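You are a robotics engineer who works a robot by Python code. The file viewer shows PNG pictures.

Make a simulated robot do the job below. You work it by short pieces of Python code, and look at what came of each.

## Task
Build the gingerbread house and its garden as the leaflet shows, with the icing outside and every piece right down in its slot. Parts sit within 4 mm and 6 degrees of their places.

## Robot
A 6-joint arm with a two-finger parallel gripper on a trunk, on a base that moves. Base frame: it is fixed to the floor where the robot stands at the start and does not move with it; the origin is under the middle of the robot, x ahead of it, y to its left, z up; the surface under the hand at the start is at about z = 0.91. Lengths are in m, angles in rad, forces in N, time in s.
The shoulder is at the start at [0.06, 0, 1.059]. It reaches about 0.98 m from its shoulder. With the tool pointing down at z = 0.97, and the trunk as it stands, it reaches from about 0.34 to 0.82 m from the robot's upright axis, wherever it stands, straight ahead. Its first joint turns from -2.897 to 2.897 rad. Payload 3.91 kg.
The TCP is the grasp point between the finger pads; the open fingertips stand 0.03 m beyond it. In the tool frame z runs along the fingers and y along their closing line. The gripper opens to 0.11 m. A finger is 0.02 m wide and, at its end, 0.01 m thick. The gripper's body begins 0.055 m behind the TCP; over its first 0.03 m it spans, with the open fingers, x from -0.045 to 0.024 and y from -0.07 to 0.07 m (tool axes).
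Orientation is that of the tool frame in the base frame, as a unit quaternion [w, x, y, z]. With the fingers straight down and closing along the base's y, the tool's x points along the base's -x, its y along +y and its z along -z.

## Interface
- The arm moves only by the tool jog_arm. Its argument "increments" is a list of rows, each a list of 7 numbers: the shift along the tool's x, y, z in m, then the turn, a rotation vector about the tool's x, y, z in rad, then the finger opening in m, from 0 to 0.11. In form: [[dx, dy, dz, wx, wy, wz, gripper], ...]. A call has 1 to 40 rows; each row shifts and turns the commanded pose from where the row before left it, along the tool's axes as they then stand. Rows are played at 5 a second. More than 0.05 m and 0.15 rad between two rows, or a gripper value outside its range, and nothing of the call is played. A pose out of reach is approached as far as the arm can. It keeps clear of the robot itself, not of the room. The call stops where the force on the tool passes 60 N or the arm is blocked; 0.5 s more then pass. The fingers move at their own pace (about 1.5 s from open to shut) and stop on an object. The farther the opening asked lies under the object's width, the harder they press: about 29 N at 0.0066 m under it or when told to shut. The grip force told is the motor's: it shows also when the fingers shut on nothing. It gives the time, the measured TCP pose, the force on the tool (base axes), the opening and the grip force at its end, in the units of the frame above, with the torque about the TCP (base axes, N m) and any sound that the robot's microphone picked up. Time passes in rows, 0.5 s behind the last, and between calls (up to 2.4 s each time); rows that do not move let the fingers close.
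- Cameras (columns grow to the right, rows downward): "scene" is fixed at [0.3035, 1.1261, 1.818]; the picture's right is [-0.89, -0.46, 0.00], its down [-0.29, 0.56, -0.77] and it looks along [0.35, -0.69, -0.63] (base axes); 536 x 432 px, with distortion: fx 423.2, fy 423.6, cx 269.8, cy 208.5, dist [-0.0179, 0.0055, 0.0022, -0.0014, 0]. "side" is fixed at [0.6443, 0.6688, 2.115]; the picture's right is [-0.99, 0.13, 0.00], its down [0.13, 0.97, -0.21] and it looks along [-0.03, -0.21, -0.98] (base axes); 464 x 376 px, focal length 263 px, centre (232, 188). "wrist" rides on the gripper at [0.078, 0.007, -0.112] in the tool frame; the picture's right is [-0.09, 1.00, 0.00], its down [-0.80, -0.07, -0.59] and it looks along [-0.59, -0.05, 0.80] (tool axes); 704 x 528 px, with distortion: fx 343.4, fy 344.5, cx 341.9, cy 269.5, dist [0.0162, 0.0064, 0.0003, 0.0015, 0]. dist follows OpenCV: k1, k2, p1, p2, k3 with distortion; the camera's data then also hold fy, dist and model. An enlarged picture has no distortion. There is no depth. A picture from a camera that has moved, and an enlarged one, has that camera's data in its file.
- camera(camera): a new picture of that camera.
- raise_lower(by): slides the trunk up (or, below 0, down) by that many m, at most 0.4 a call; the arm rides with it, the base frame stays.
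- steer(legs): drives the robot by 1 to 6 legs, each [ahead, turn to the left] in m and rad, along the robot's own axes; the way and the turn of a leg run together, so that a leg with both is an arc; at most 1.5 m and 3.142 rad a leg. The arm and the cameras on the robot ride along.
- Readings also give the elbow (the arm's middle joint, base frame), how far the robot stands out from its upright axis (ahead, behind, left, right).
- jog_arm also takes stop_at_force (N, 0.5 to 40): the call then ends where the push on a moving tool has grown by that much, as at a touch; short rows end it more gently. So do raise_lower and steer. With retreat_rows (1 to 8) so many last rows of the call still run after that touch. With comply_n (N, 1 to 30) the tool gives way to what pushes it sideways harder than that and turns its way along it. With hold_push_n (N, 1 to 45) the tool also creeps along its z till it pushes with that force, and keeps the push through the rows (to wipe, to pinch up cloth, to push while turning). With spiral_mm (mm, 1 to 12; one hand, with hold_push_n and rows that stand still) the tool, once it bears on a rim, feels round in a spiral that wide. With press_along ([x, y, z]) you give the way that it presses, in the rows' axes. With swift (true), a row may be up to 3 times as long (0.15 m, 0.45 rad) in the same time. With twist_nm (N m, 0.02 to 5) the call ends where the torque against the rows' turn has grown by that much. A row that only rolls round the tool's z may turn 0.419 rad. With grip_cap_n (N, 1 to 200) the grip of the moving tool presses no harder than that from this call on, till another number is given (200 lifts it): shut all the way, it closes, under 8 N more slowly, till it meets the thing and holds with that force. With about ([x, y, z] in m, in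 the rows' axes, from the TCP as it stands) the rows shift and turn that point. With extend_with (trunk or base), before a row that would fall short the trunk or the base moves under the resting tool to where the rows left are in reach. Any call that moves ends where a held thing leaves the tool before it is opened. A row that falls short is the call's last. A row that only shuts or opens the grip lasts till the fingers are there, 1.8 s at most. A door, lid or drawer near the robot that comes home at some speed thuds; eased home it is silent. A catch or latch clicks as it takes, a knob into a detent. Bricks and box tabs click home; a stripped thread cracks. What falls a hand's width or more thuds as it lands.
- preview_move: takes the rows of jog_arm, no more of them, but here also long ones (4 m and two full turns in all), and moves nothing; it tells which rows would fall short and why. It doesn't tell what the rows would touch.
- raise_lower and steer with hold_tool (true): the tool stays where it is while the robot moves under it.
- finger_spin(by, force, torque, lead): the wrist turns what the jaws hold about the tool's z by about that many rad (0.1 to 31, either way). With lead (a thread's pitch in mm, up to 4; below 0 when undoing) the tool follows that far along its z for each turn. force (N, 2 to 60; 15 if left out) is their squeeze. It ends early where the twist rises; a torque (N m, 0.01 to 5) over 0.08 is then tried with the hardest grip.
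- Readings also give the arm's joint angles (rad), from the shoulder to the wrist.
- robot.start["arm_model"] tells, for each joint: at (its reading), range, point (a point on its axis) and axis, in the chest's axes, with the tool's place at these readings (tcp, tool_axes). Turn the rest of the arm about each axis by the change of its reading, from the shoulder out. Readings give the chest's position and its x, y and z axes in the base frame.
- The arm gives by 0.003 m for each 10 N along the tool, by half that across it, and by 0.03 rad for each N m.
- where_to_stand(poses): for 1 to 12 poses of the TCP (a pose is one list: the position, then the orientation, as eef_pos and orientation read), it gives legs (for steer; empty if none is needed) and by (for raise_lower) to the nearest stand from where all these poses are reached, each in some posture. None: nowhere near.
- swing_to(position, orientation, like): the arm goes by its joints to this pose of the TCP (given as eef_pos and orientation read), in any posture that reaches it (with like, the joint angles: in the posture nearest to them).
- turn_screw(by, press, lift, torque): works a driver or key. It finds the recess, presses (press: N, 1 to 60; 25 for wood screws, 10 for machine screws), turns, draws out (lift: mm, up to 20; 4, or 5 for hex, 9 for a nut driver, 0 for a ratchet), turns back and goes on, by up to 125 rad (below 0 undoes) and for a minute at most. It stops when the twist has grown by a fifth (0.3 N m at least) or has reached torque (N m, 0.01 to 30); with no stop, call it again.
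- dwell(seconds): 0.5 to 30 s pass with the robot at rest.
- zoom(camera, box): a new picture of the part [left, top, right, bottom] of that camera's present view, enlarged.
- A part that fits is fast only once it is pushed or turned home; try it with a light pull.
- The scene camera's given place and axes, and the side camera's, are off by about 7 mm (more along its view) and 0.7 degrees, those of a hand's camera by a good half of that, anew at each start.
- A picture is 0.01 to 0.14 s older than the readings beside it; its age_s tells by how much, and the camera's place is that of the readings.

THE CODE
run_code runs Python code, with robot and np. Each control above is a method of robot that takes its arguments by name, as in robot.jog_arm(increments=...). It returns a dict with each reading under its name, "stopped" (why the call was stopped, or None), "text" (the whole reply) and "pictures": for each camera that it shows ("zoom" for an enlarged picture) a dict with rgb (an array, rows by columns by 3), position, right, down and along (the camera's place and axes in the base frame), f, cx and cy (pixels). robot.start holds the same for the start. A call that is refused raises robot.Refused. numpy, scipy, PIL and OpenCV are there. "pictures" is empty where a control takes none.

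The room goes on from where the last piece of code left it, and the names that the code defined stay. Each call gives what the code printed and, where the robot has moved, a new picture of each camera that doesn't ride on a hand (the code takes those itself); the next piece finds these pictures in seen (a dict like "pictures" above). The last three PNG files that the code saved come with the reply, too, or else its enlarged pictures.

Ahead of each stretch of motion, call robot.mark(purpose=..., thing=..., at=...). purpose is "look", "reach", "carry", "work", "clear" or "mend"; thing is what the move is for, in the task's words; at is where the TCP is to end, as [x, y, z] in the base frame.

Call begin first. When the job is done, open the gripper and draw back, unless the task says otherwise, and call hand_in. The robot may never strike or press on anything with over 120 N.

Request:
begin()

```text
The code runs in /workdir/runs/start0.
time_s: 0.0
eef_pos: [0.3898, 0.2011, 1.2161]
orientation: [0.0, 0.0, 1.0, -0.001]
ft_force: [0.2, 0.8, 0.4]
wrist_torque: [-0.02, 0.01, 0.03]
finger_gap: 0.1099
grip_force: 0.0
joint angles: [-0.548, -0.052, 0.0, 1.833, 0.0, 1.363, 0.548]
elbow: [0.073, 0.0093, 1.4623]
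trunk travel left (down, up): [-0.484, 0.126]
robot x, y, heading: [0.0018, 0.0016, 0.001]
stands out: [0.443, 0.26, 0.271, 0.263]
chest position: [0.0013, 0.0003, 1.0581]
chest axes: [[1.0, 0.0, 0.0], [0.0, 1.0, 0.0], [0.0, 0.0, 1.0]]
at 0 s; pictures: scene, side
```

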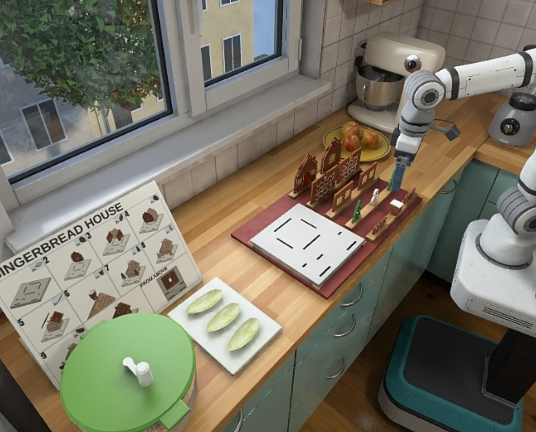

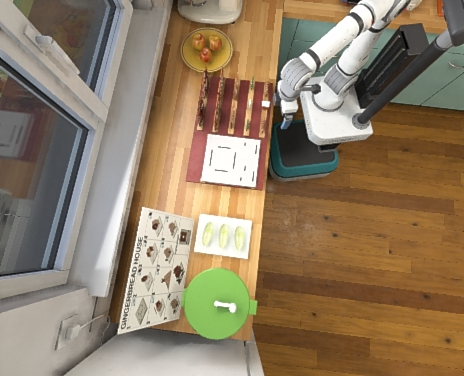

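```python
from PIL import Image
import cv2
def sv(p,name):
    Image.fromarray(np.asarray(p['rgb'] if isinstance(p,dict) else p).astype(np.uint8)).save(name)
print({k:v for k,v in robot.start.items() if k not in('pictures',)})
z1=robot.zoom(camera='scene',box=[0,175,210,385]); p=z1['pictures']['zoom']; print(z1['text']); print({k:(v if k!='rgb' else v.shape) for k,v in p.items()}); sv(p,'a.png')
z2=robot.zoom(camera='side',box=[105,200,205,340]); sv(z2['pictures']['zoom'],'b.png')
z3=robot.zoom(camera='scene',box=[225,125,430,305]); sv(z3['pictures']['zoom'],'c.png')
```

```text
{'stopped': None, 'text': 'time_s: 0.0\neef_pos: [0.3898, 0.2011, 1.2161]\norientation: [0.0, 0.0, 1.0, -0.001]\nft_force: [0.2, 0.8, 0.4]\nwrist_torque: [-0.02, 0.01, 0.03]\nfinger_gap: 0.1099\ngrip_force: 0.0\njoint angles: [-0.548, -0.052, 0.0, 1.833, 0.0, 1.363, 0.548]\nelbow: [0.073, 0.0093, 1.4623]\ntrunk travel left (down, up): [-0.484, 0.126]\nrobot x, y, heading: [0.0018, 0.0016, 0.001]\nstands out: [0.443, 0.26, 0.271, 0.263]\nchest position: [0.0013, 0.0003, 1.0581]\nchest axes: [[1.0, 0.0, 0.0], [0.0, 1.0, 0.0], [0.0, 0.0, 1.0]]', 'time_s': 0.0, 'eef_pos': [0.3898, 0.2011, 1.2161], 'orientation': [0.0, 0.0, 1.0, -0.001], 'ft_force': [0.2, 0.8, 0.4], 'wrist_torque': [-0.02, 0.01, 0.03], 'finger_gap': 0.1099, 'grip_force': 0.0, 'joint angles': [-0.548, -0.052, 0.0, 1.833, 0.0, 1.363, 0.548], 'elbow': [0.073, 0.0093, 1.4623], 'trunk travel left (down, up)': [-0.484, 0.126], 'robot x, y, heading': [0.0018, 0.0016, 0.001], 'stands out': [0.443, 0.26, 0.271, 0.263], 'chest position': [0.0013, 0.0003, 1.0581], 'chest axes': [[1.0, 0.0, 0.0], [0.0, 1.0, 0.0], [0.0, 0.0, 1.0]], 'arm_model': {'at': [-0.54751, -0.05306, 0.0, 1.83172, 0.0, 1.36293, 0.54751], 'range': [[-2.86234, 2.86234], [-1.46608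, 2.05949], [0.0, 0.0], [0.03491, 2.56563], [-2.86234, 2.86234], [-2.00713, 2.00713], [-3.00197, 3.00197]], 'point': [[0.06, 0.0, -0.1598], [0.06, 0.0, 0.0002], [0.0545, -0.0034, 0.12], [0.0741, 0.0086, 0.4016], [0.1796, 0.0729, 0.4141], [0.3898, 0.2011, 0.3622], [0.3898, 0.2011, 0.2922]], 'axis': [[0.0, 0.0, -1.0], [-0.5206, 0.8538, 0.0], [0.0, 0.0, 0.0], [-0.5206, 0.8538, 0.0], [0.8354, 0.5094, -0.2064], [-0.5206, 0.8538, 0.0], [0.0, 0.0, -1.0]], 'slides': [False, False, False, False, False, False, False], 'tcp': [0.3898, 0.2011, 0.1572], 'tool_axes': [[-1.0, -0.0001, 0.0], [-0.0001, 1.0, 0.0], [0.0, 0.0, -1.0]]}}
2.06 times; it has an f, cx and cy of its own
{'position': array([0.3035, 1.1261, 1.818 ]), 'right': array([-0.8901, -0.4559,  0.    ]), 'down': array([-0.2882,  0.5626, -0.7749]), 'along': array([ 0.3532, -0.6897, -0.6321]), 'f': 871.8, 'cx': 575.2, 'cy': 69.9, 'age_s': 0.118, 'rgb': (434, 536, 3)}
at 0 s; pictures: a.png, b.png, c.png
```

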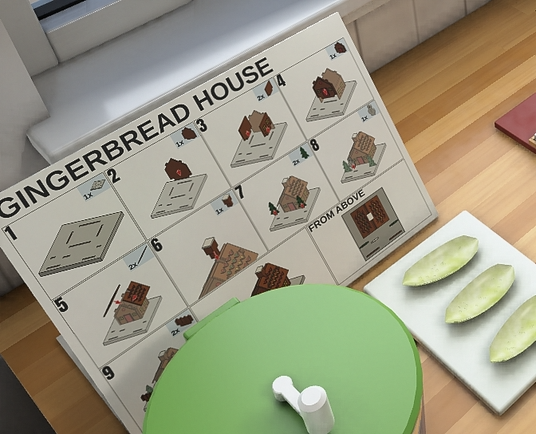

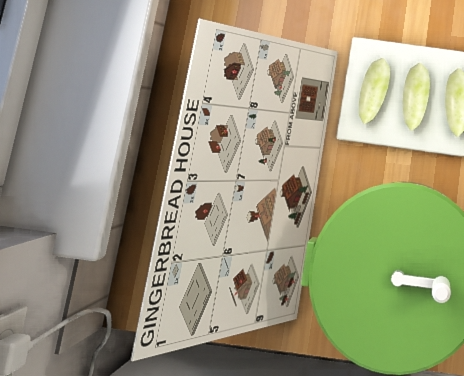

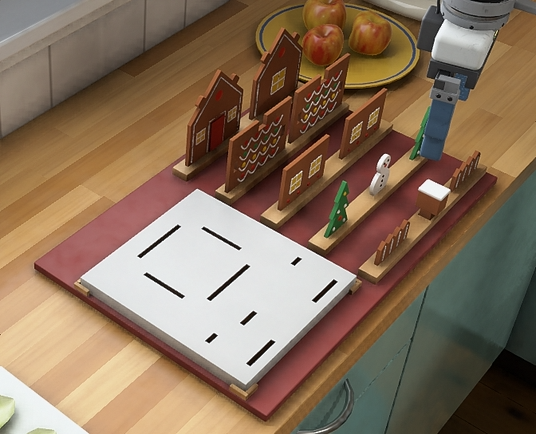

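```python
def zm(cam,box):
    return robot.zoom(camera=cam,box=[float(b) for b in box])['pictures']['zoom']
def zc(cam,u,v,s=6):
    W,H={'scene':(536,432),'side':(464,376),'wrist':(704,528)}[cam]
    w,h=W/s,H/s
    l=min(max(u-w/2,0),W-w); t=min(max(v-h/2,0),H-h)
    return zm(cam,[l,t,l+w,t+h])
def tile(ps,n=2):
    ims=[np.asarray(p['rgb'] if isinstance(p,dict) else p) for p in ps]
    H=max(i.shape[0] for i in ims); W=max(i.shape[1] for i in ims)
    r=(len(ims)+n-1)//n
    o=np.zeros((r*H,n*W,3),np.uint8)
    for k,i in enumerate(ims):
        o[(k//n)*H:(k//n)*H+i.shape[0],(k%n)*W:(k%n)*W+i.shape[1]]=i
    return o
L=[zc('scene',*uv) for uv in [(32,288),(78,264),(115,238),(150,215),(55,325),(98,300),(133,268),(166,247),(168,282),(120,310),(62,355)]]
sv(tile(L[:4]),'a.png'); sv(tile(L[4:8]),'b.png'); sv(tile(L[8:]),'c.png')
```

```text
at 0 s; pictures: a.png, b.png, c.png
```

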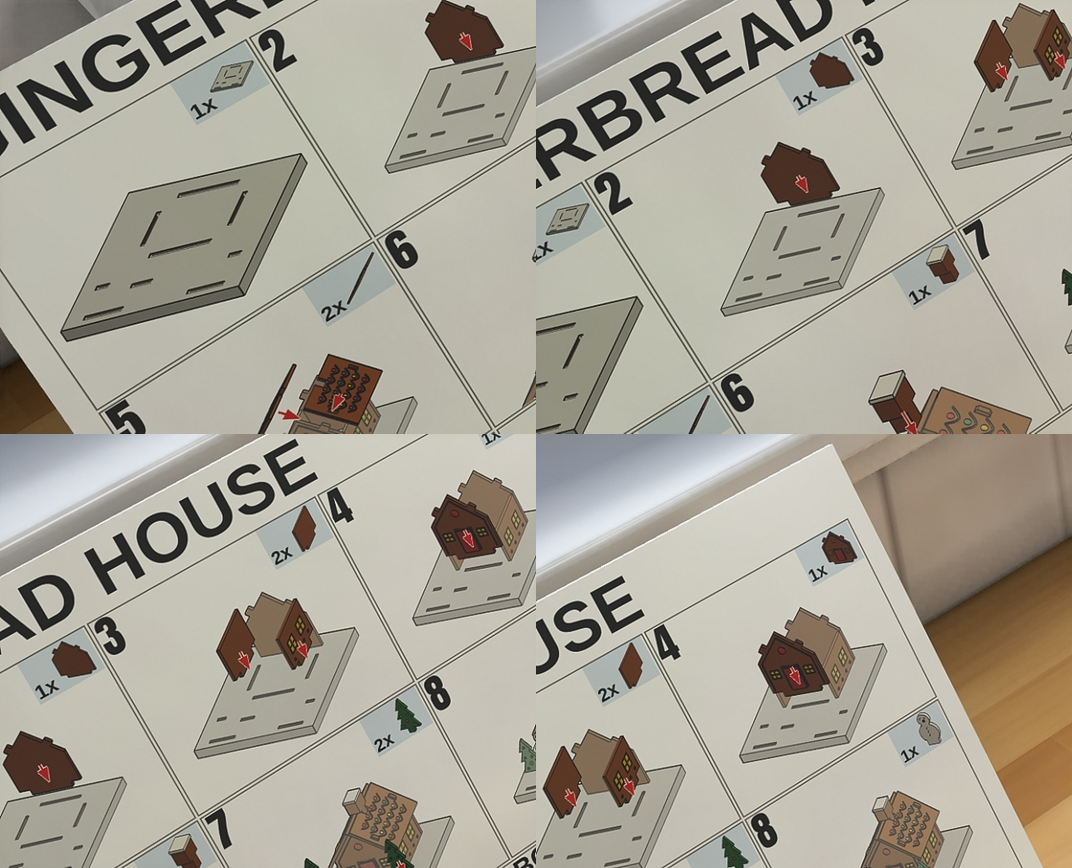

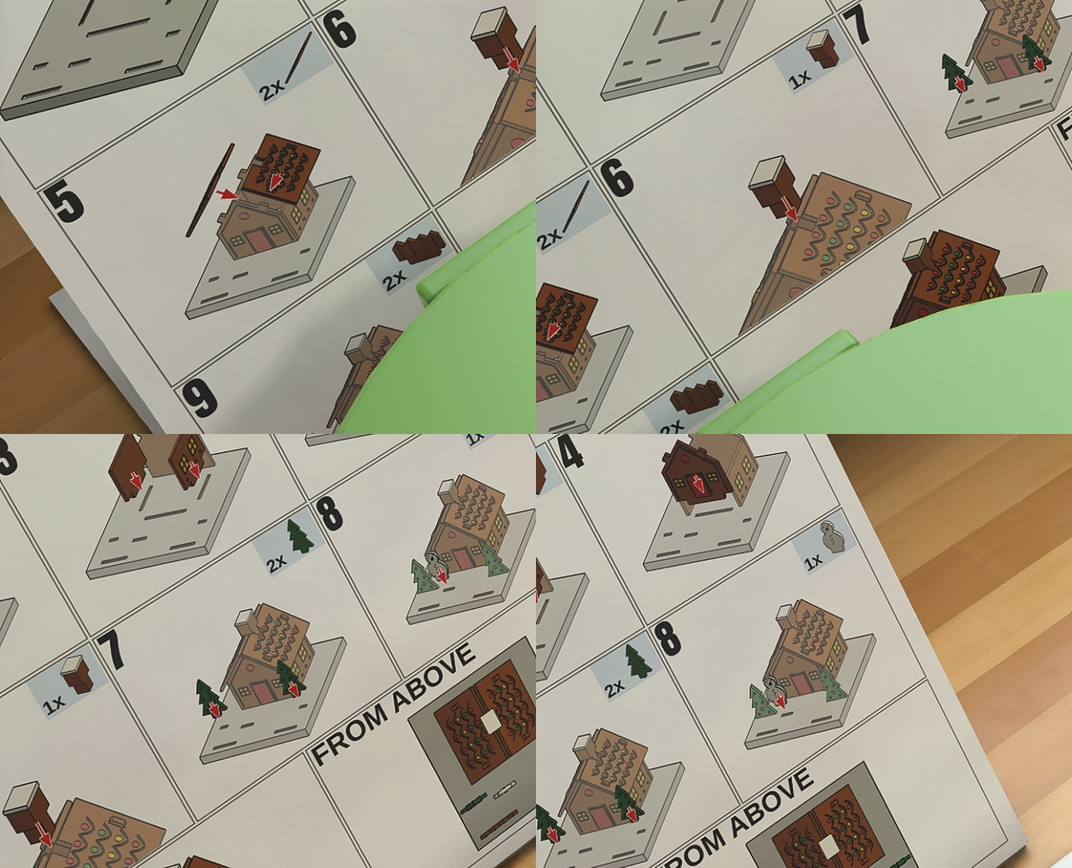

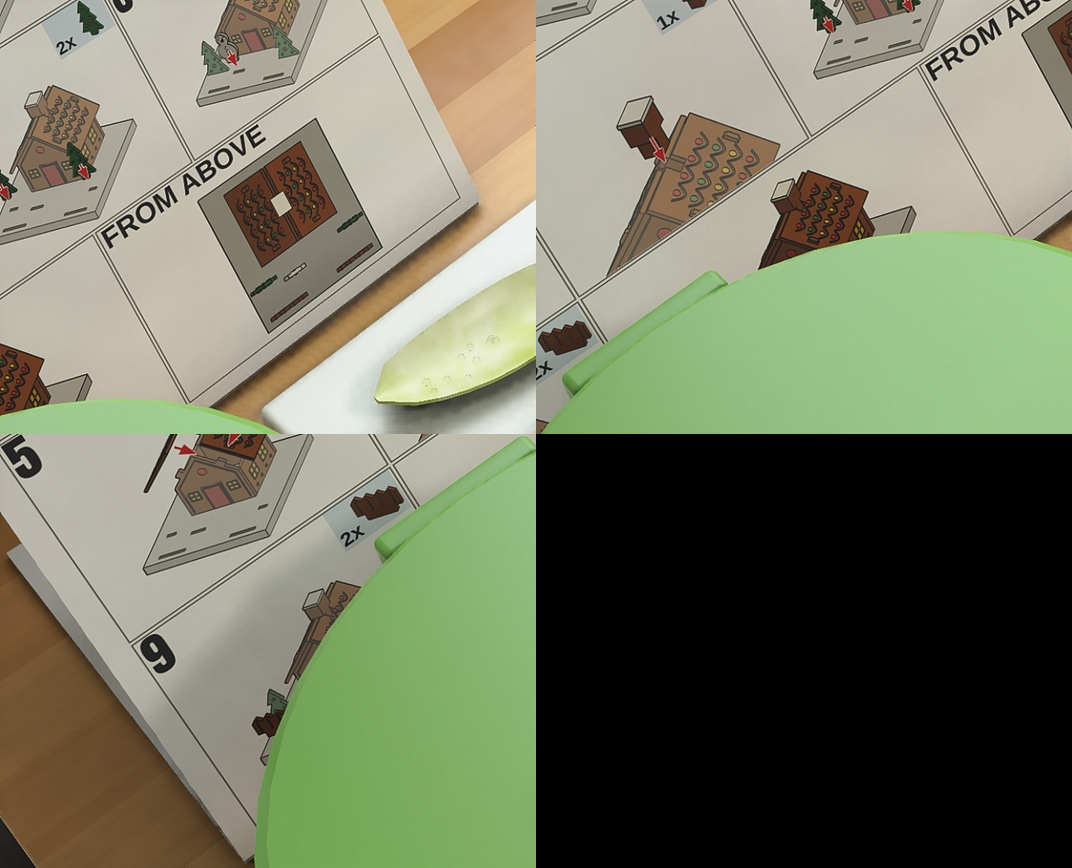

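```python
S=[zc('scene',*uv) for uv in [(325,168),(385,205),(305,245),(350,195)]]
sv(tile(S),'a.png')
D=[zc('side',*uv) for uv in [(232,105),(230,160),(172,280),(172,235)]]
sv(tile(D),'b.png')
w0=robot.camera(camera='wrist'); print(w0['text']); sv(w0['pictures']['wrist'],'c.png')
print({k:(v if k!='rgb' else v.shape) for k,v in w0['pictures']['wrist'].items()})
```

```text
taken
{'position': array([0.3118, 0.2082, 1.3275]), 'right': array([ 8.790e-02,  9.961e-01, -4.000e-04]), 'down': array([ 0.8006, -0.0704,  0.5951]), 'along': array([ 0.5927, -0.0526, -0.8037]), 'f': 343.4, 'cx': 341.9, 'cy': 269.5, 'fy': 344.5, 'dist': array([0.0162, 0.0064, 0.0003, 0.0015, 0.    ]), 'model': 'radial', 'age_s': 0.107, 'rgb': (528, 704, 3)}
at 0 s; pictures: a.png, b.png, c.png
```

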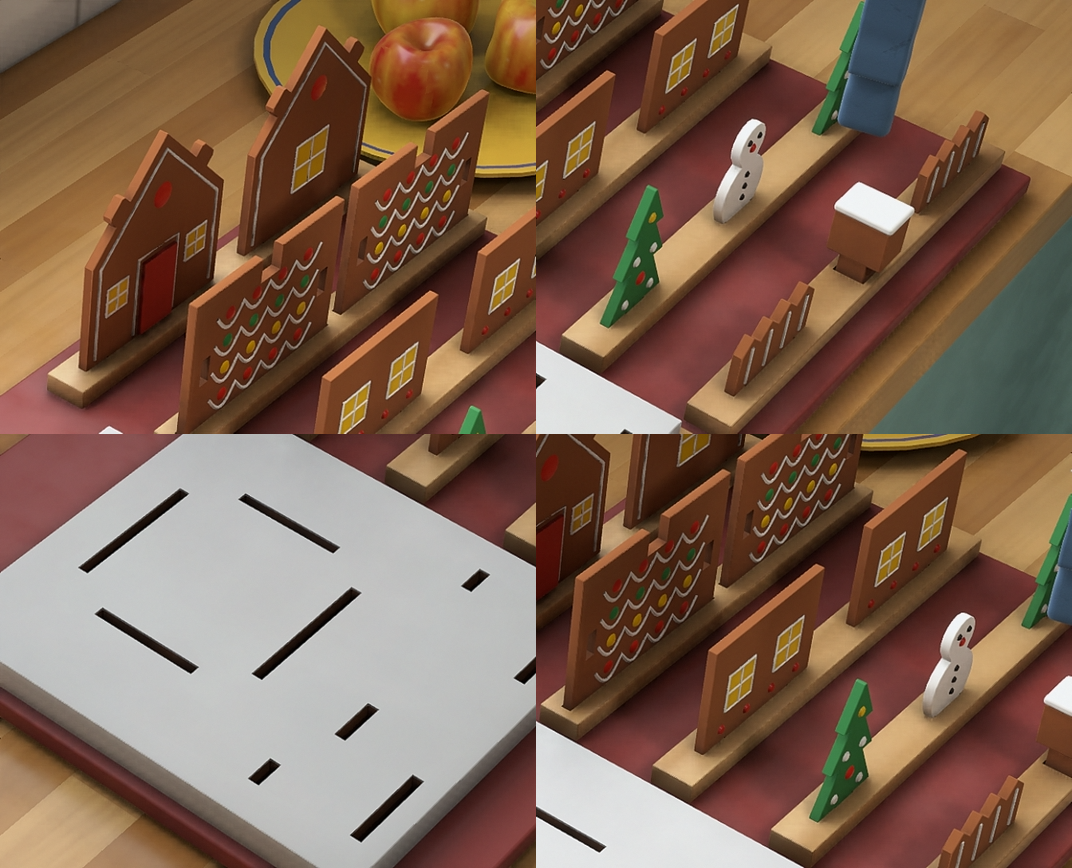

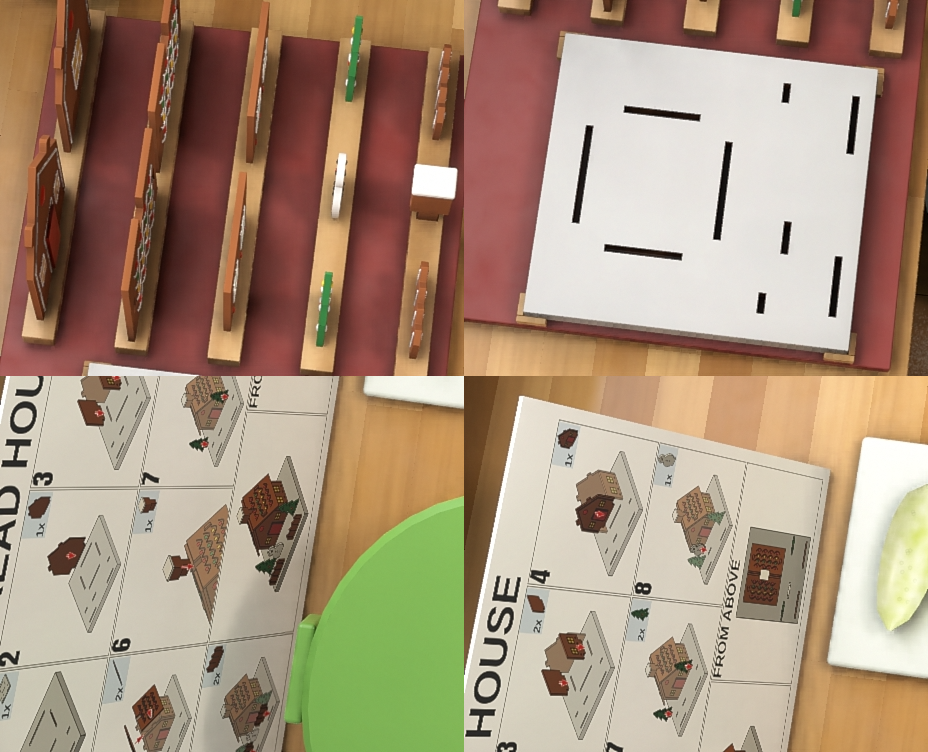

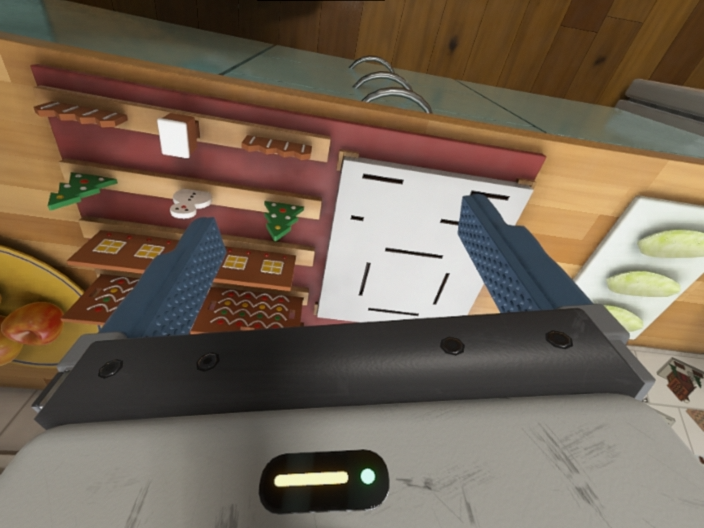

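```python
import pickle,time
from scipy.spatial.transform import Rotation as Rot
from scipy.optimize import least_squares
np.set_printoptions(precision=4,suppress=True,linewidth=160)
SZ={'scene':(536,432),'side':(464,376),'wrist':(704,528)}
K0={'scene':(423.2,269.8,208.5),'side':(263,232,188),'wrist':(343.4,341.9,269.5)}
for c,uv in [('scene',(325,168)),('side',(232,105)),('wrist',(400,240))]:
    t=time.time(); p=zc(c,*uv); print(c,{k:(v if k!='rgb' else v.shape) for k,v in p.items()},time.time()-t)
W=[zc('wrist',*uv,s=3) for uv in [(420,235),(130,160),(250,240),(130,270)]]
sv(tile(W),'a.png')
```

```text
scene {'position': array([0.3035, 1.1261, 1.818 ]), 'right': array([-0.8901, -0.4559,  0.    ]), 'down': array([-0.2882,  0.5626, -0.7749]), 'along': array([ 0.3532, -0.6897, -0.6321]), 'f': 2526.9, 'cx': -62.6, 'cy': 459.3, 'age_s': 0.118, 'rgb': (434, 536, 3)} 0.7574625015258789
side {'position': array([0.6443, 0.6688, 2.115 ]), 'right': array([-0.991 ,  0.1336,  0.    ]), 'down': array([ 0.1307,  0.9694, -0.2077]), 'along': array([-0.0277, -0.2058, -0.9782]), 'f': 1575.2, 'cx': 232.0, 'cy': 685.6, 'age_s': 0.104, 'rgb': (376, 464, 3)} 0.30236220359802246
wrist {'position': array([0.3118, 0.2082, 1.3275]), 'right': array([ 0.0879,  0.9961, -0.0004]), 'down': array([ 0.8006, -0.0704,  0.5951]), 'along': array([ 0.5927, -0.0526, -0.8037]), 'f': 2054.4, 'cx': 5.7, 'cy': 438.1, 'age_s': 0.107, 'rgb': (525, 704, 3)} 0.8392510414123535
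at 0 s; pictures: a.png
```

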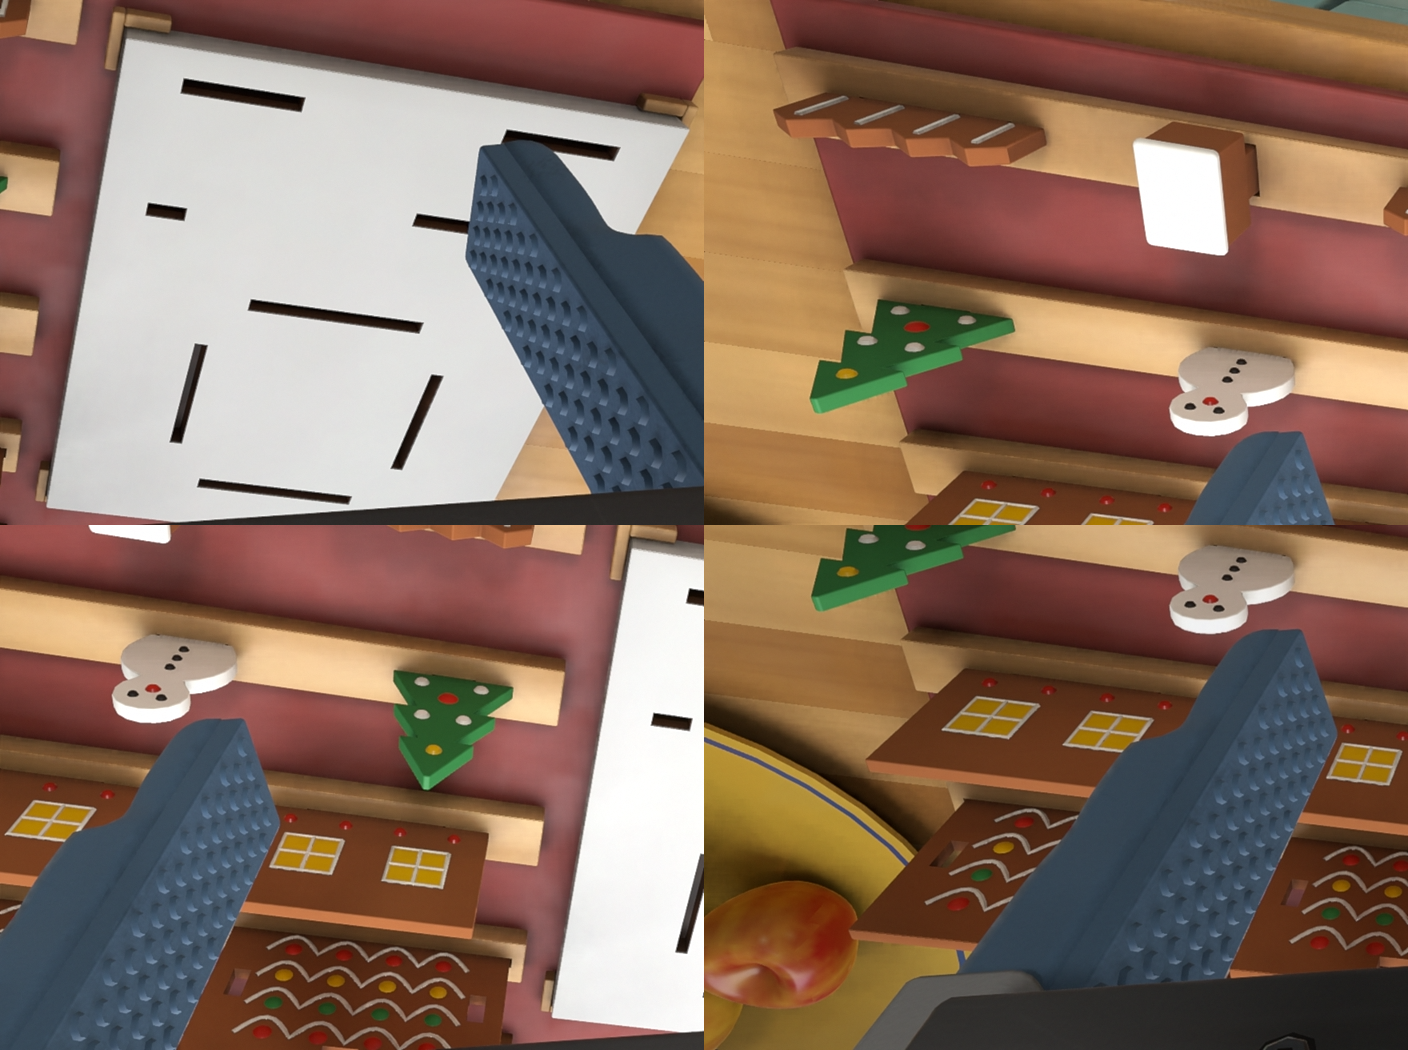

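```python
class Cam:
    def __init__(s,img,pos,R,f,cx,cy,name=''):
        s.img=img; s.pos=np.array(pos,float); u,_,vt=np.linalg.svd(R); s.R=u@vt; s.f=f; s.cx=cx; s.cy=cy; s.name=name
        s.pos0=s.pos.copy(); s.R0=s.R.copy()
    def proj(s,P):
        P=np.asarray(P,float); q=(P-s.pos)@s.R
        return np.stack([s.cx+s.f*q[...,0]/q[...,2],s.cy+s.f*q[...,1]/q[...,2]],-1)
    def ray(s,uv):
        uv=np.asarray(uv,float); d=np.stack([(uv[...,0]-s.cx)/s.f,(uv[...,1]-s.cy)/s.f,np.ones(uv.shape[:-1])],-1)@s.R.T
        return d/np.linalg.norm(d,axis=-1,keepdims=True)
    def onplane(s,uv,p0,n):
        d=s.ray(uv); n=np.asarray(n,float); t=((np.asarray(p0)-s.pos)@n)/(d@n)
        return s.pos+d*np.asarray(t)[...,None]
    def onz(s,uv,z): return s.onplane(uv,[0,0,z],[0,0,1])
def mosaic(cam,box,s=6):
    W,H=SZ[cam]; f0,cx0,cy0=K0[cam]
    l,t,r,b=box; f=f0*s; cx=(cx0-l)*s; cy=(cy0-t)*s
    ow,oh=int((r-l)*s),int((b-t)*s)
    acc=np.zeros((oh,ow,3),np.float32); wt=np.zeros((oh,ow),np.float32)
    w,h=W/s,H/s
    nx=max(1,int(np.ceil((r-l-w)/(w*0.85)))+1); ny=max(1,int(np.ceil((b-t-h)/(h*0.85)))+1)
    for v in (np.linspace(t+h/2,b-h/2,ny) if ny>1 else [(t+b)/2]):
        for u in (np.linspace(l+w/2,r-w/2,nx) if nx>1 else [(l+r)/2]):
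            p=zc(cam,u,v,s); k=f/p['f']
            M=np.array([[k,0,cx-k*(p['cx']-0.5)],[0,k,cy-k*(p['cy']-0.5)]])
            im=np.asarray(p['rgb']).astype(np.float32); hh,ww=im.shape[:2]
            m=np.minimum.outer(np.minimum(np.arange(hh),np.arange(hh)[::-1]),np.minimum(np.arange(ww),np.arange(ww)[::-1])).clip(0,40).astype(np.float32)
            m=(m-1).clip(0)
            mw=cv2.warpAffine(m,M,(ow,oh)); acc+=cv2.warpAffine(im,M,(ow,oh),flags=cv2.INTER_CUBIC,borderMode=cv2.BORDER_REPLICATE)*mw[...,None]; wt+=mw
    img=(acc/np.maximum(wt,1e-6)[...,None]).clip(0,255).astype(np.uint8)
    return Cam(img,p['position'],np.stack([p['right'],p['down'],p['along']],1),f,cx,cy,cam)
C={}
C['scene0']=mosaic('scene',[222,125,432,305])
C['side0']=mosaic('side',[178,62,282,198])
C['w0']=mosaic('wrist',[20,55,560,335],s=4)
C['w0'].T=(np.array(robot.start['eef_pos']),robot.start['orientation'])
sv(C['scene0'].img,'a.png'); sv(C['side0'].img,'b.png'); sv(C['w0'].img,'c.png')
```

```text
at 0 s; pictures: a.png, b.png
```

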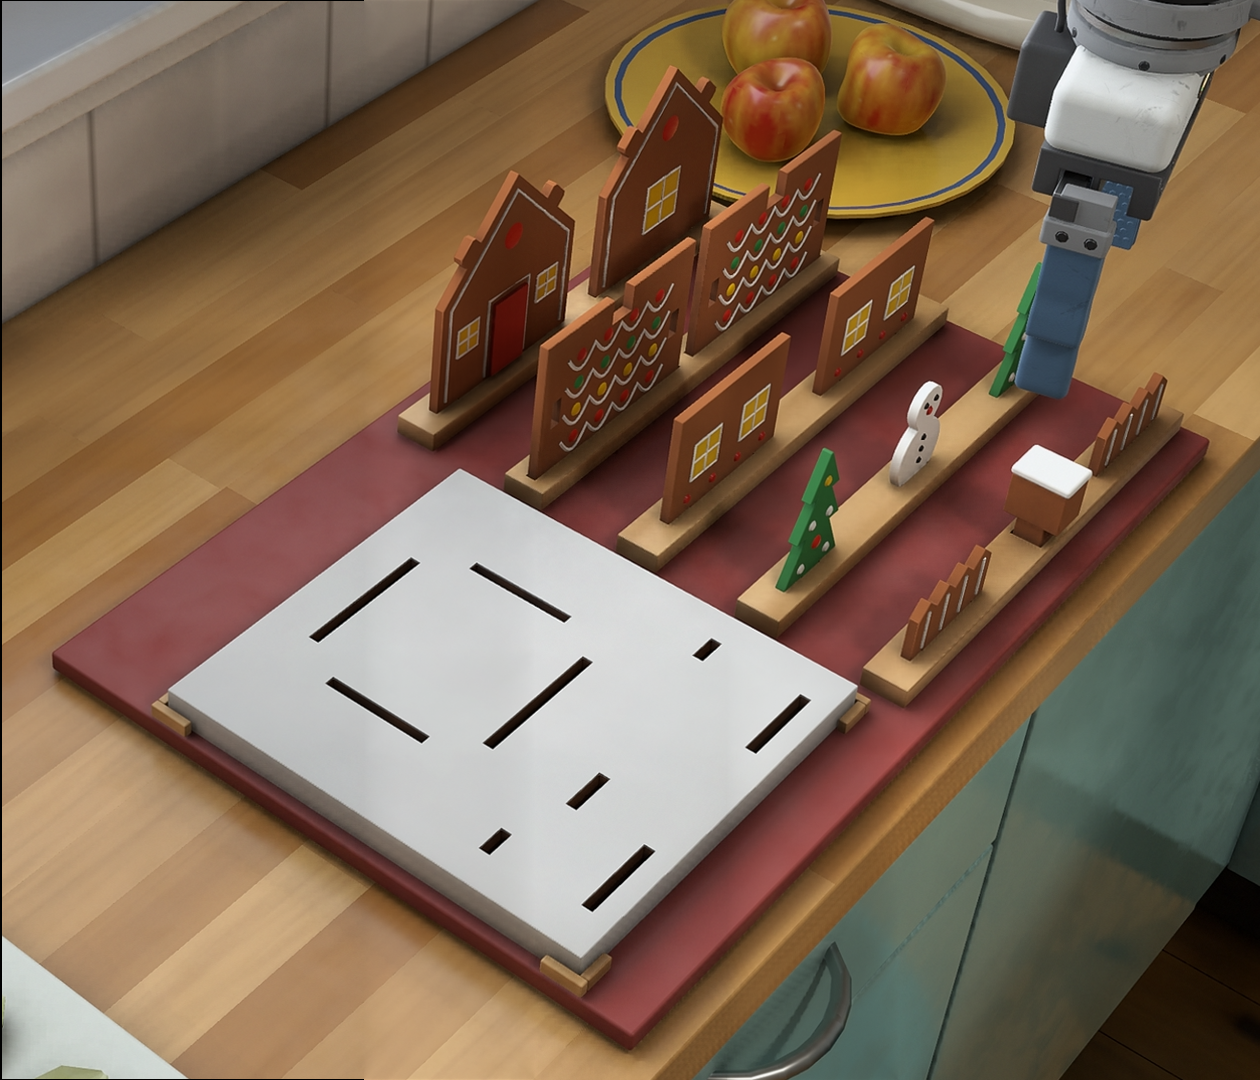

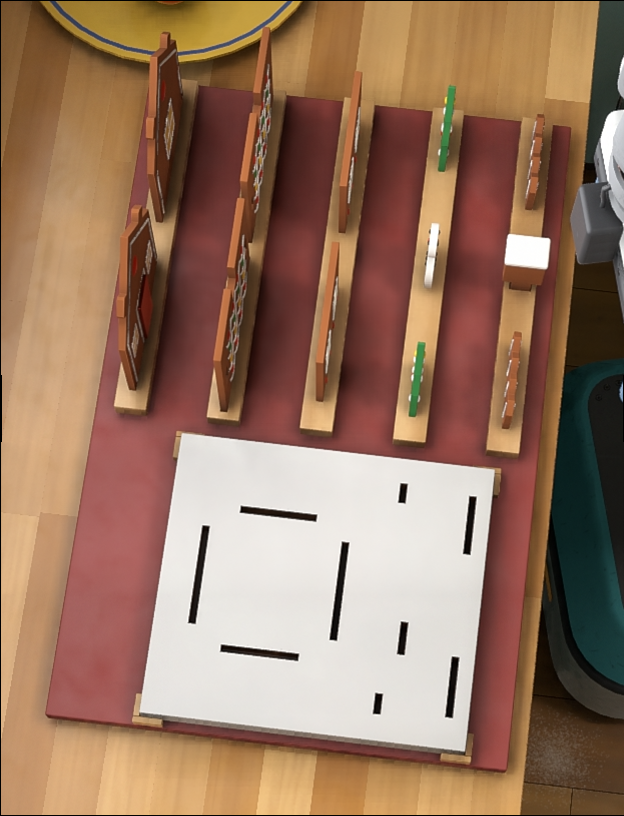

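View /workdir/runs/start0/c.png

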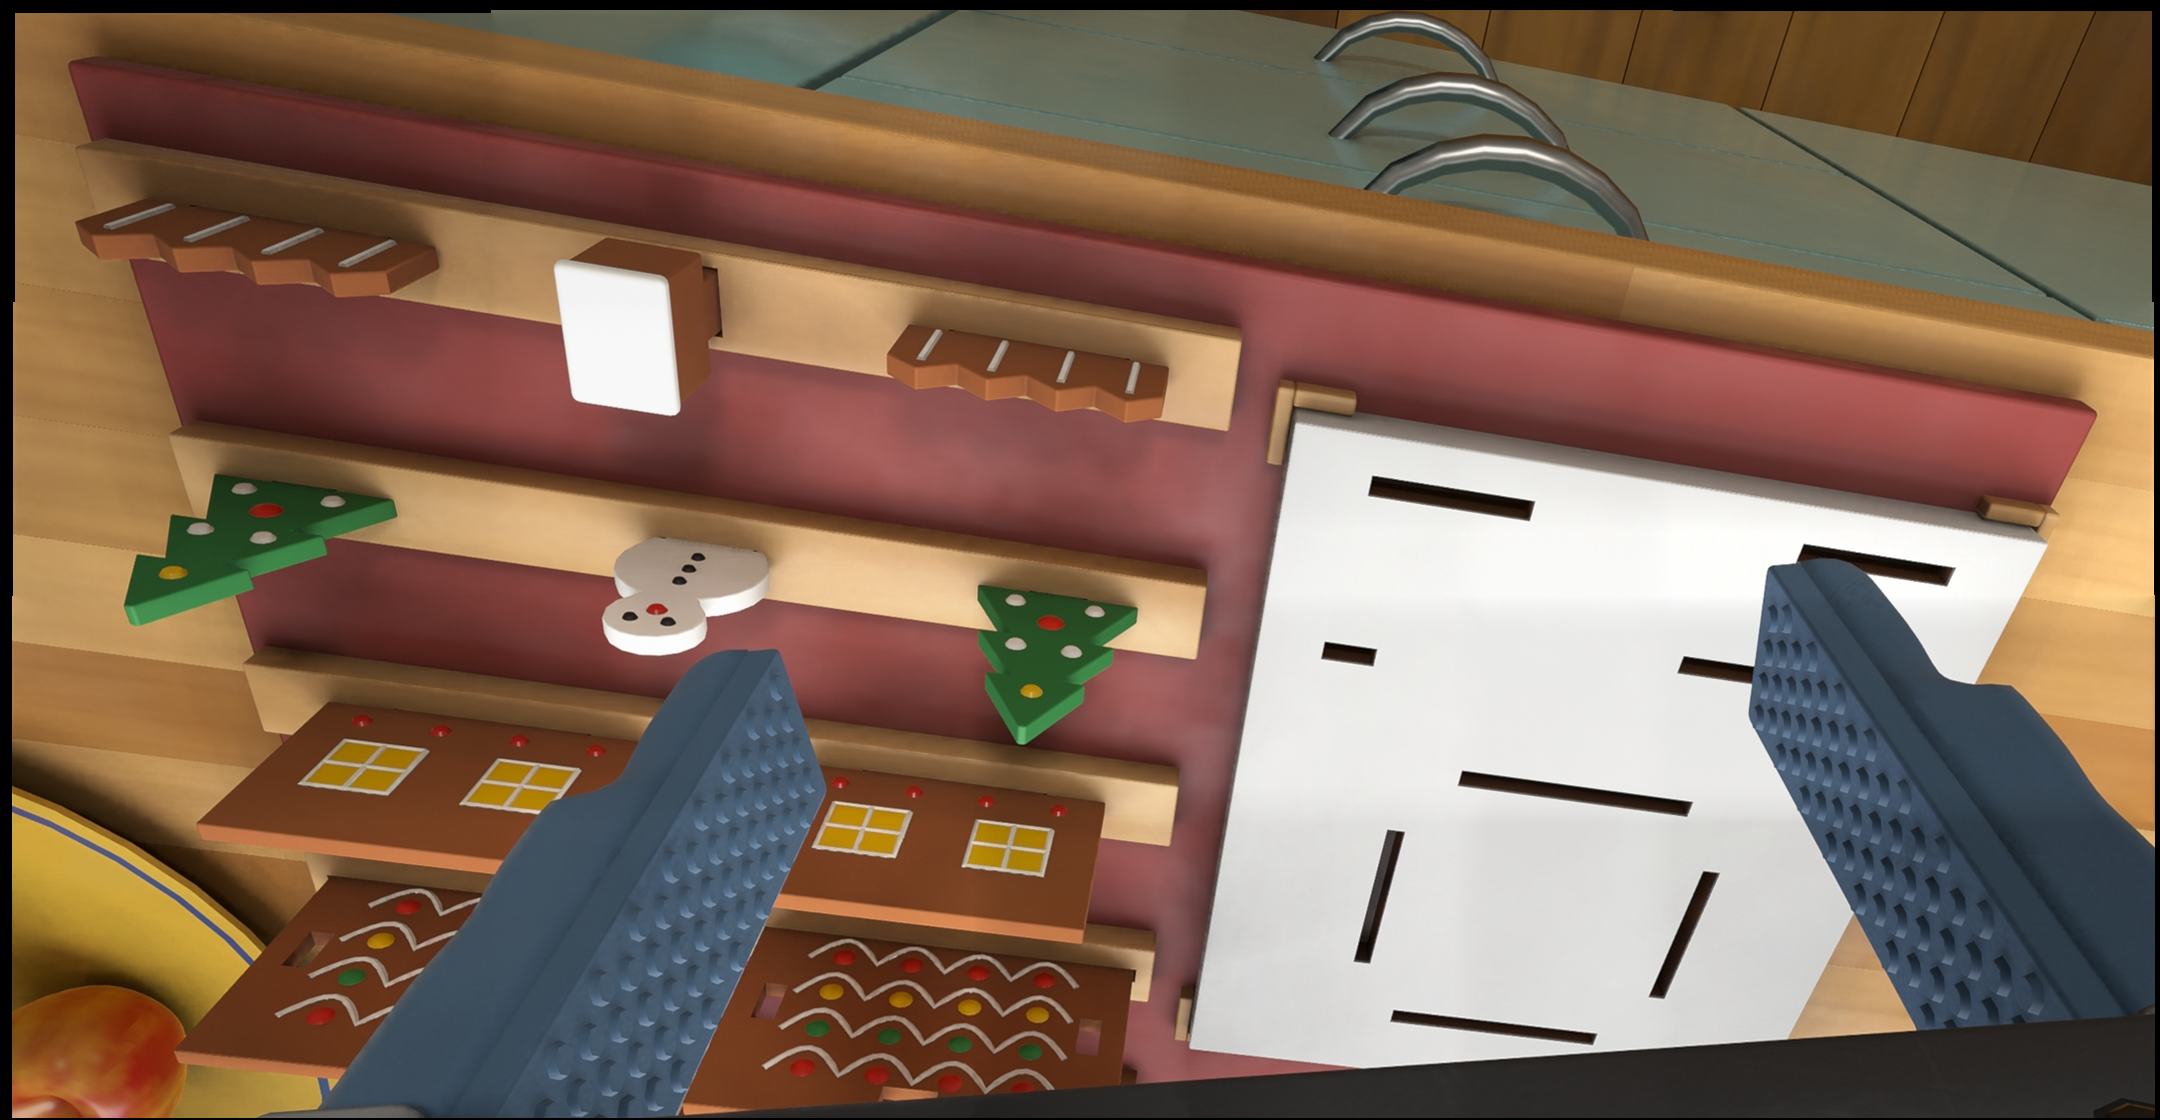

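```python
from scipy.ndimage import map_coordinates, gaussian_filter
def samp(img,P):
    P=np.asarray(P,float)
    if img.ndim==2: return map_coordinates(img,[P[...,1],P[...,0]],order=1,mode='nearest')
    return np.stack([map_coordinates(img[...,c].astype(np.float32),[P[...,1],P[...,0]],order=1,mode='nearest') for c in range(img.shape[2])],-1)
def fit_edge(img,a,b,w=4,m=0.15,n=None):
    a=np.array(a,float);b=np.array(b,float); L=np.linalg.norm(b-a); d=(b-a)/L; nn=np.array([-d[1],d[0]])
    n=n or max(5,int(L/2)); ts=np.linspace(m,1-m,n); os_=np.arange(-w,w+.01,0.25)
    P=a+ts[:,None,None]*(b-a)+os_[None,:,None]*nn
    x0,y0=np.floor(P.reshape(-1,2).min(0)-2).astype(int).clip(0); x1,y1=np.ceil(P.reshape(-1,2).max(0)+3).astype(int)
    v=samp(img[y0:y1,x0:x1],P-[x0,y0]); v=gaussian_filter(v,(0,2,0))
    g=np.linalg.norm(np.gradient(v,axis=1),axis=2)
    pts=[]
    for i in range(n):
        k=g[i].argmax(); lo,hi=max(0,k-6),min(len(os_),k+7); ww=(g[i,lo:hi]-0.4*g[i,k]).clip(0)
        if ww.sum()<=0: continue
        pts.append([ts[i]*L,(ww*os_[lo:hi]).sum()/ww.sum()])
    pts=np.array(pts)
    if L<25: c=np.array([0,np.median(pts[:,1])])
    else: c=least_squares(lambda c:c[0]*pts[:,0]+c[1]-pts[:,1],[0,np.median(pts[:,1])],loss='cauchy',f_scale=0.3).x
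    return a+nn*c[1], b+nn*(c[1]+c[0]*L)
def isect(l1,l2):
    h=lambda p:np.r_[p,1]
    x=np.cross(np.cross(h(l1[0]),h(l1[1])),np.cross(h(l2[0]),h(l2[1]))); return x[:2]/x[2]
def fit_poly(img,Q,w=4,it=2,m=0.15):
    Q=np.array(Q,float); n=len(Q)
    for _ in range(it):
        E=[fit_edge(img,Q[i],Q[(i+1)%n],w,m) for i in range(n)]
        Q=np.array([isect(E[i-1],E[i]) for i in range(n)]); w=max(2,w*0.6)
    return Q
def tri(obs):
    A=np.zeros((3,3));b=np.zeros(3)
    for c,uv in obs:
        d=c.ray(uv); M=np.eye(3)-np.outer(d,d); A+=M; b+=M@c.pos
    P=np.linalg.solve(A,b)
    return P,[float(np.linalg.norm(np.cross(c.ray(uv),P-c.pos))*1000) for c,uv in obs]
cen={'back':dict(scene0=(365,600),side0=(199,574),w0=(1493,1027)),
'front':dict(scene0=(538,702),side0=(339,591),w0=(1575,793)),
'sideR':dict(scene0=(520,592),side0=(278,514),w0=(1380,896)),
'sideL':dict(scene0=(378,710),side0=(259,653),w0=(1684,934)),
'treeR':dict(scene0=(707,649),side0=(403,493),w0=(1349,654)),
'snow':dict(scene0=(588,791),side0=(403,638)),
'treeL':dict(scene0=(495,841),side0=(378,704)),
'fenceR':dict(scene0=(778,724),side0=(470,525),w0=(1451,498)),
'fenceL':dict(scene0=(618,878),side0=(452,687))}
for k,o in cen.items(): print(k,tri([(C[c],uv) for c,uv in o.items()]))
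```

```text
back (array([0.6924, 0.2578, 0.9538]), [21.576209820676787, 11.877102122296629, 15.030215321283382])
front (array([0.5861, 0.2855, 0.9546]), [20.38260733848473, 12.15770612152498, 14.930348245598246])
sideR (array([0.6243, 0.2179, 0.9558]), [21.3254692993232, 11.629317076166478, 15.660754923034263])
sideL (array([0.6532, 0.3265, 0.9532]), [21.034815410299252, 11.639719689238076, 15.330151337133264])
treeR (array([0.5252, 0.2143, 0.9588]), [19.449868996372405, 12.000604523749647, 15.01553645180634])
snow (array([0.5451, 0.3559, 1.0025]), [1.7585224476612762, 1.7585224476610202])
treeL (array([0.5701, 0.4026, 1.0023]), [1.6066852835632166, 1.6066852835632326])
fenceR (array([0.4776, 0.2469, 0.9585]), [18.499554741560605, 12.271472796313802, 14.645321418677376])
fenceL (array([0.5148, 0.3967, 1.0006]), [1.64627720058104, 1.6462772005811732])
at 0 s; pictures: none, as the robot has not moved
```

```python
def slot_quad(c,uv,thr=None,z=0.94):
    g=cv2.cvtColor(c.img,cv2.COLOR_RGB2GRAY)
    u,v=int(uv[0]),int(uv[1]); 
    if thr is None: thr=0.62*np.percentile(g[max(0,v-40):v+40,max(0,u-40):u+40],85)
    n,lab=cv2.connectedComponents((g<thr).astype(np.uint8)); m=(lab==lab[v,u]).astype(np.uint8)
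    cnt=max(cv2.findContours(m,cv2.RETR_EXTERNAL,cv2.CHAIN_APPROX_NONE)[0],key=len)[:,0].astype(float)
    P=c.onz(cnt,z)[:,:2]
    bx=cv2.boxPoints(cv2.minAreaRect((P*1000).astype(np.float32)))/1000
    ce=bx.mean(0); a=-0.22; Rm=np.array([[np.cos(a),-np.sin(a)],[np.sin(a),np.cos(a)]])
    e=bx[1]-bx[0]; an=(np.arctan2(e[1],e[0])-a+np.pi/4)%(np.pi/2)-np.pi/4+a; Rm=np.array([[np.cos(an),-np.sin(an)],[np.sin(an),np.cos(an)]])
    l=(bx-ce)@Rm
    idx=[np.argmax(np.sign(l)@np.array(s)) for s in [(-1,-1),(1,-1),(1,1),(-1,1)]]
    Q=c.proj(np.c_[bx[idx],np.full(4,z)])
    return fit_poly(c.img,Q,w=2.5 if c.name=='side' else 3.5,m=0.22)
OBS={}
def add(name,cam,uv): OBS.setdefault(name,{})[cam]=np.array(uv,float)
for k,o in cen.items():
    for c,uv in o.items():
        Q=slot_quad(C[c],uv)
        for i in range(4): add(f'{k}{i}',c,Q[i])
        P=C[c].onz(Q,0.94); print(k,c,np.round([np.linalg.norm(P[i]-P[(i+1)%4])*1000 for i in range(4)],1))
def blob(c,uv,r=12,col=None):
    u,v=int(round(uv[0])),int(round(uv[1])); im=cv2.GaussianBlur(c.img[v-r:v+r+1,u-r:u+r+1],(0,0),0.7)
    lab=cv2.cvtColor(im,cv2.COLOR_RGB2LAB).astype(float); return lab
def show(c,box,k=3,pts=None,lines=None,grid=20):
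    l,t,r,b=[int(x) for x in box]
    M=np.array([[k,0,-l*k],[0,k,-t*k]],float)
    im=cv2.warpAffine(c.img,M,(int((r-l)*k),int((b-t)*k)),flags=cv2.INTER_CUBIC)
    if grid:
        for x in range((l//grid+1)*grid,r,grid):
            cv2.line(im,(int((x-l)*k),0),(int((x-l)*k),8),(0,255,255),1); cv2.putText(im,str(x),(int((x-l)*k)-12,20),0,0.35,(0,255,255),1)
        for y in range((t//grid+1)*grid,b,grid):
            cv2.line(im,(0,int((y-t)*k)),(8,int((y-t)*k)),(0,255,255),1); cv2.putText(im,str(y),(10,int((y-t)*k)+4),0,0.35,(0,255,255),1)
    f=lambda p:tuple(int(x) for x in np.round((np.array(p)-[l,t])*k*16).clip(-1e6,1e6))
    for p in (pts if pts is not None else []): cv2.circle(im,f(p),32,(0,255,255),1,cv2.LINE_AA,4)
    for a,b_ in (lines or []): cv2.line(im,f(a),f(b_),(0,255,255),1,cv2.LINE_AA,4)
    return im
for c,Q in dict(scene0=[(858,686),(459,469),(168,690),(582,959)],side0=[(495,470),(181,433),(140,713),(465,751)]).items():
    Q=fit_poly(C[c].img,Q,w=3); print(c,Q)
    for i in range(4): add(f'plate{i}',c,Q[i])
sv(show(C['scene0'],[150,450,880,990],2,[o['scene0'] for o in OBS.values() if 'scene0' in o],grid=0),'a.png')
sv(show(C['scene0'],[390,50,860,520],3),'b.png')
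sv(show(C['side0'],[100,20,380,430],4),'c.png')
```

```text
back scene0 [ 6.3 83.3  6.3 83.3]
back side0 [ 5.6 80.4  5.7 80.4]
back w0 [ 6.  80.4  5.9 80.4]
front scene0 [ 6.2 83.   6.4 83. ]
front side0 [ 5.6 80.2  5.6 80.2]
front w0 [ 6.  80.5  6.  80.5]
sideR scene0 [63.3  6.3 63.3  6.1]
sideR side0 [60.4  5.6 60.4  5.6]
sideR w0 [60.8  6.  60.8  6.1]
sideL scene0 [63.3  6.2 63.3  6.3]
sideL side0 [60.5  5.7 60.5  5.7]
sideL w0 [60.6  5.9 60.6  6. ]
treeR scene0 [ 6.5 17.2  6.2 17.2]
treeR side0 [ 5.6 16.2  5.6 16.2]
treeR w0 [ 6.1 16.7  6.1 16.7]
snow scene0 [ 6.3 27.5  6.3 27.5]
snow side0 [ 5.4 26.3  5.7 26.3]
treeL scene0 [ 6.4 17.2  6.2 17.2]
treeL side0 [ 5.6 16.2  5.6 16.2]
fenceR scene0 [ 6.2 49.9  6.3 49.9]
fenceR side0 [ 5.6 48.3  5.6 48.3]
fenceR w0 [ 6.1 48.8  6.1 48.8]
fenceL scene0 [ 6.3 50.   6.2 50. ]
fenceL side0 [ 5.7 48.3  5.5 48.3]
scene0 [[857.7214 685.3559]
 [459.2441 467.7376]
 [167.1502 689.2271]
 [580.4229 957.6845]]
side0 [[494.6479 468.9911]
 [181.1793 432.3993]
 [138.612  711.7301]
 [464.6911 751.0805]]
at 0 s; pictures: a.png, b.png, c.png
```

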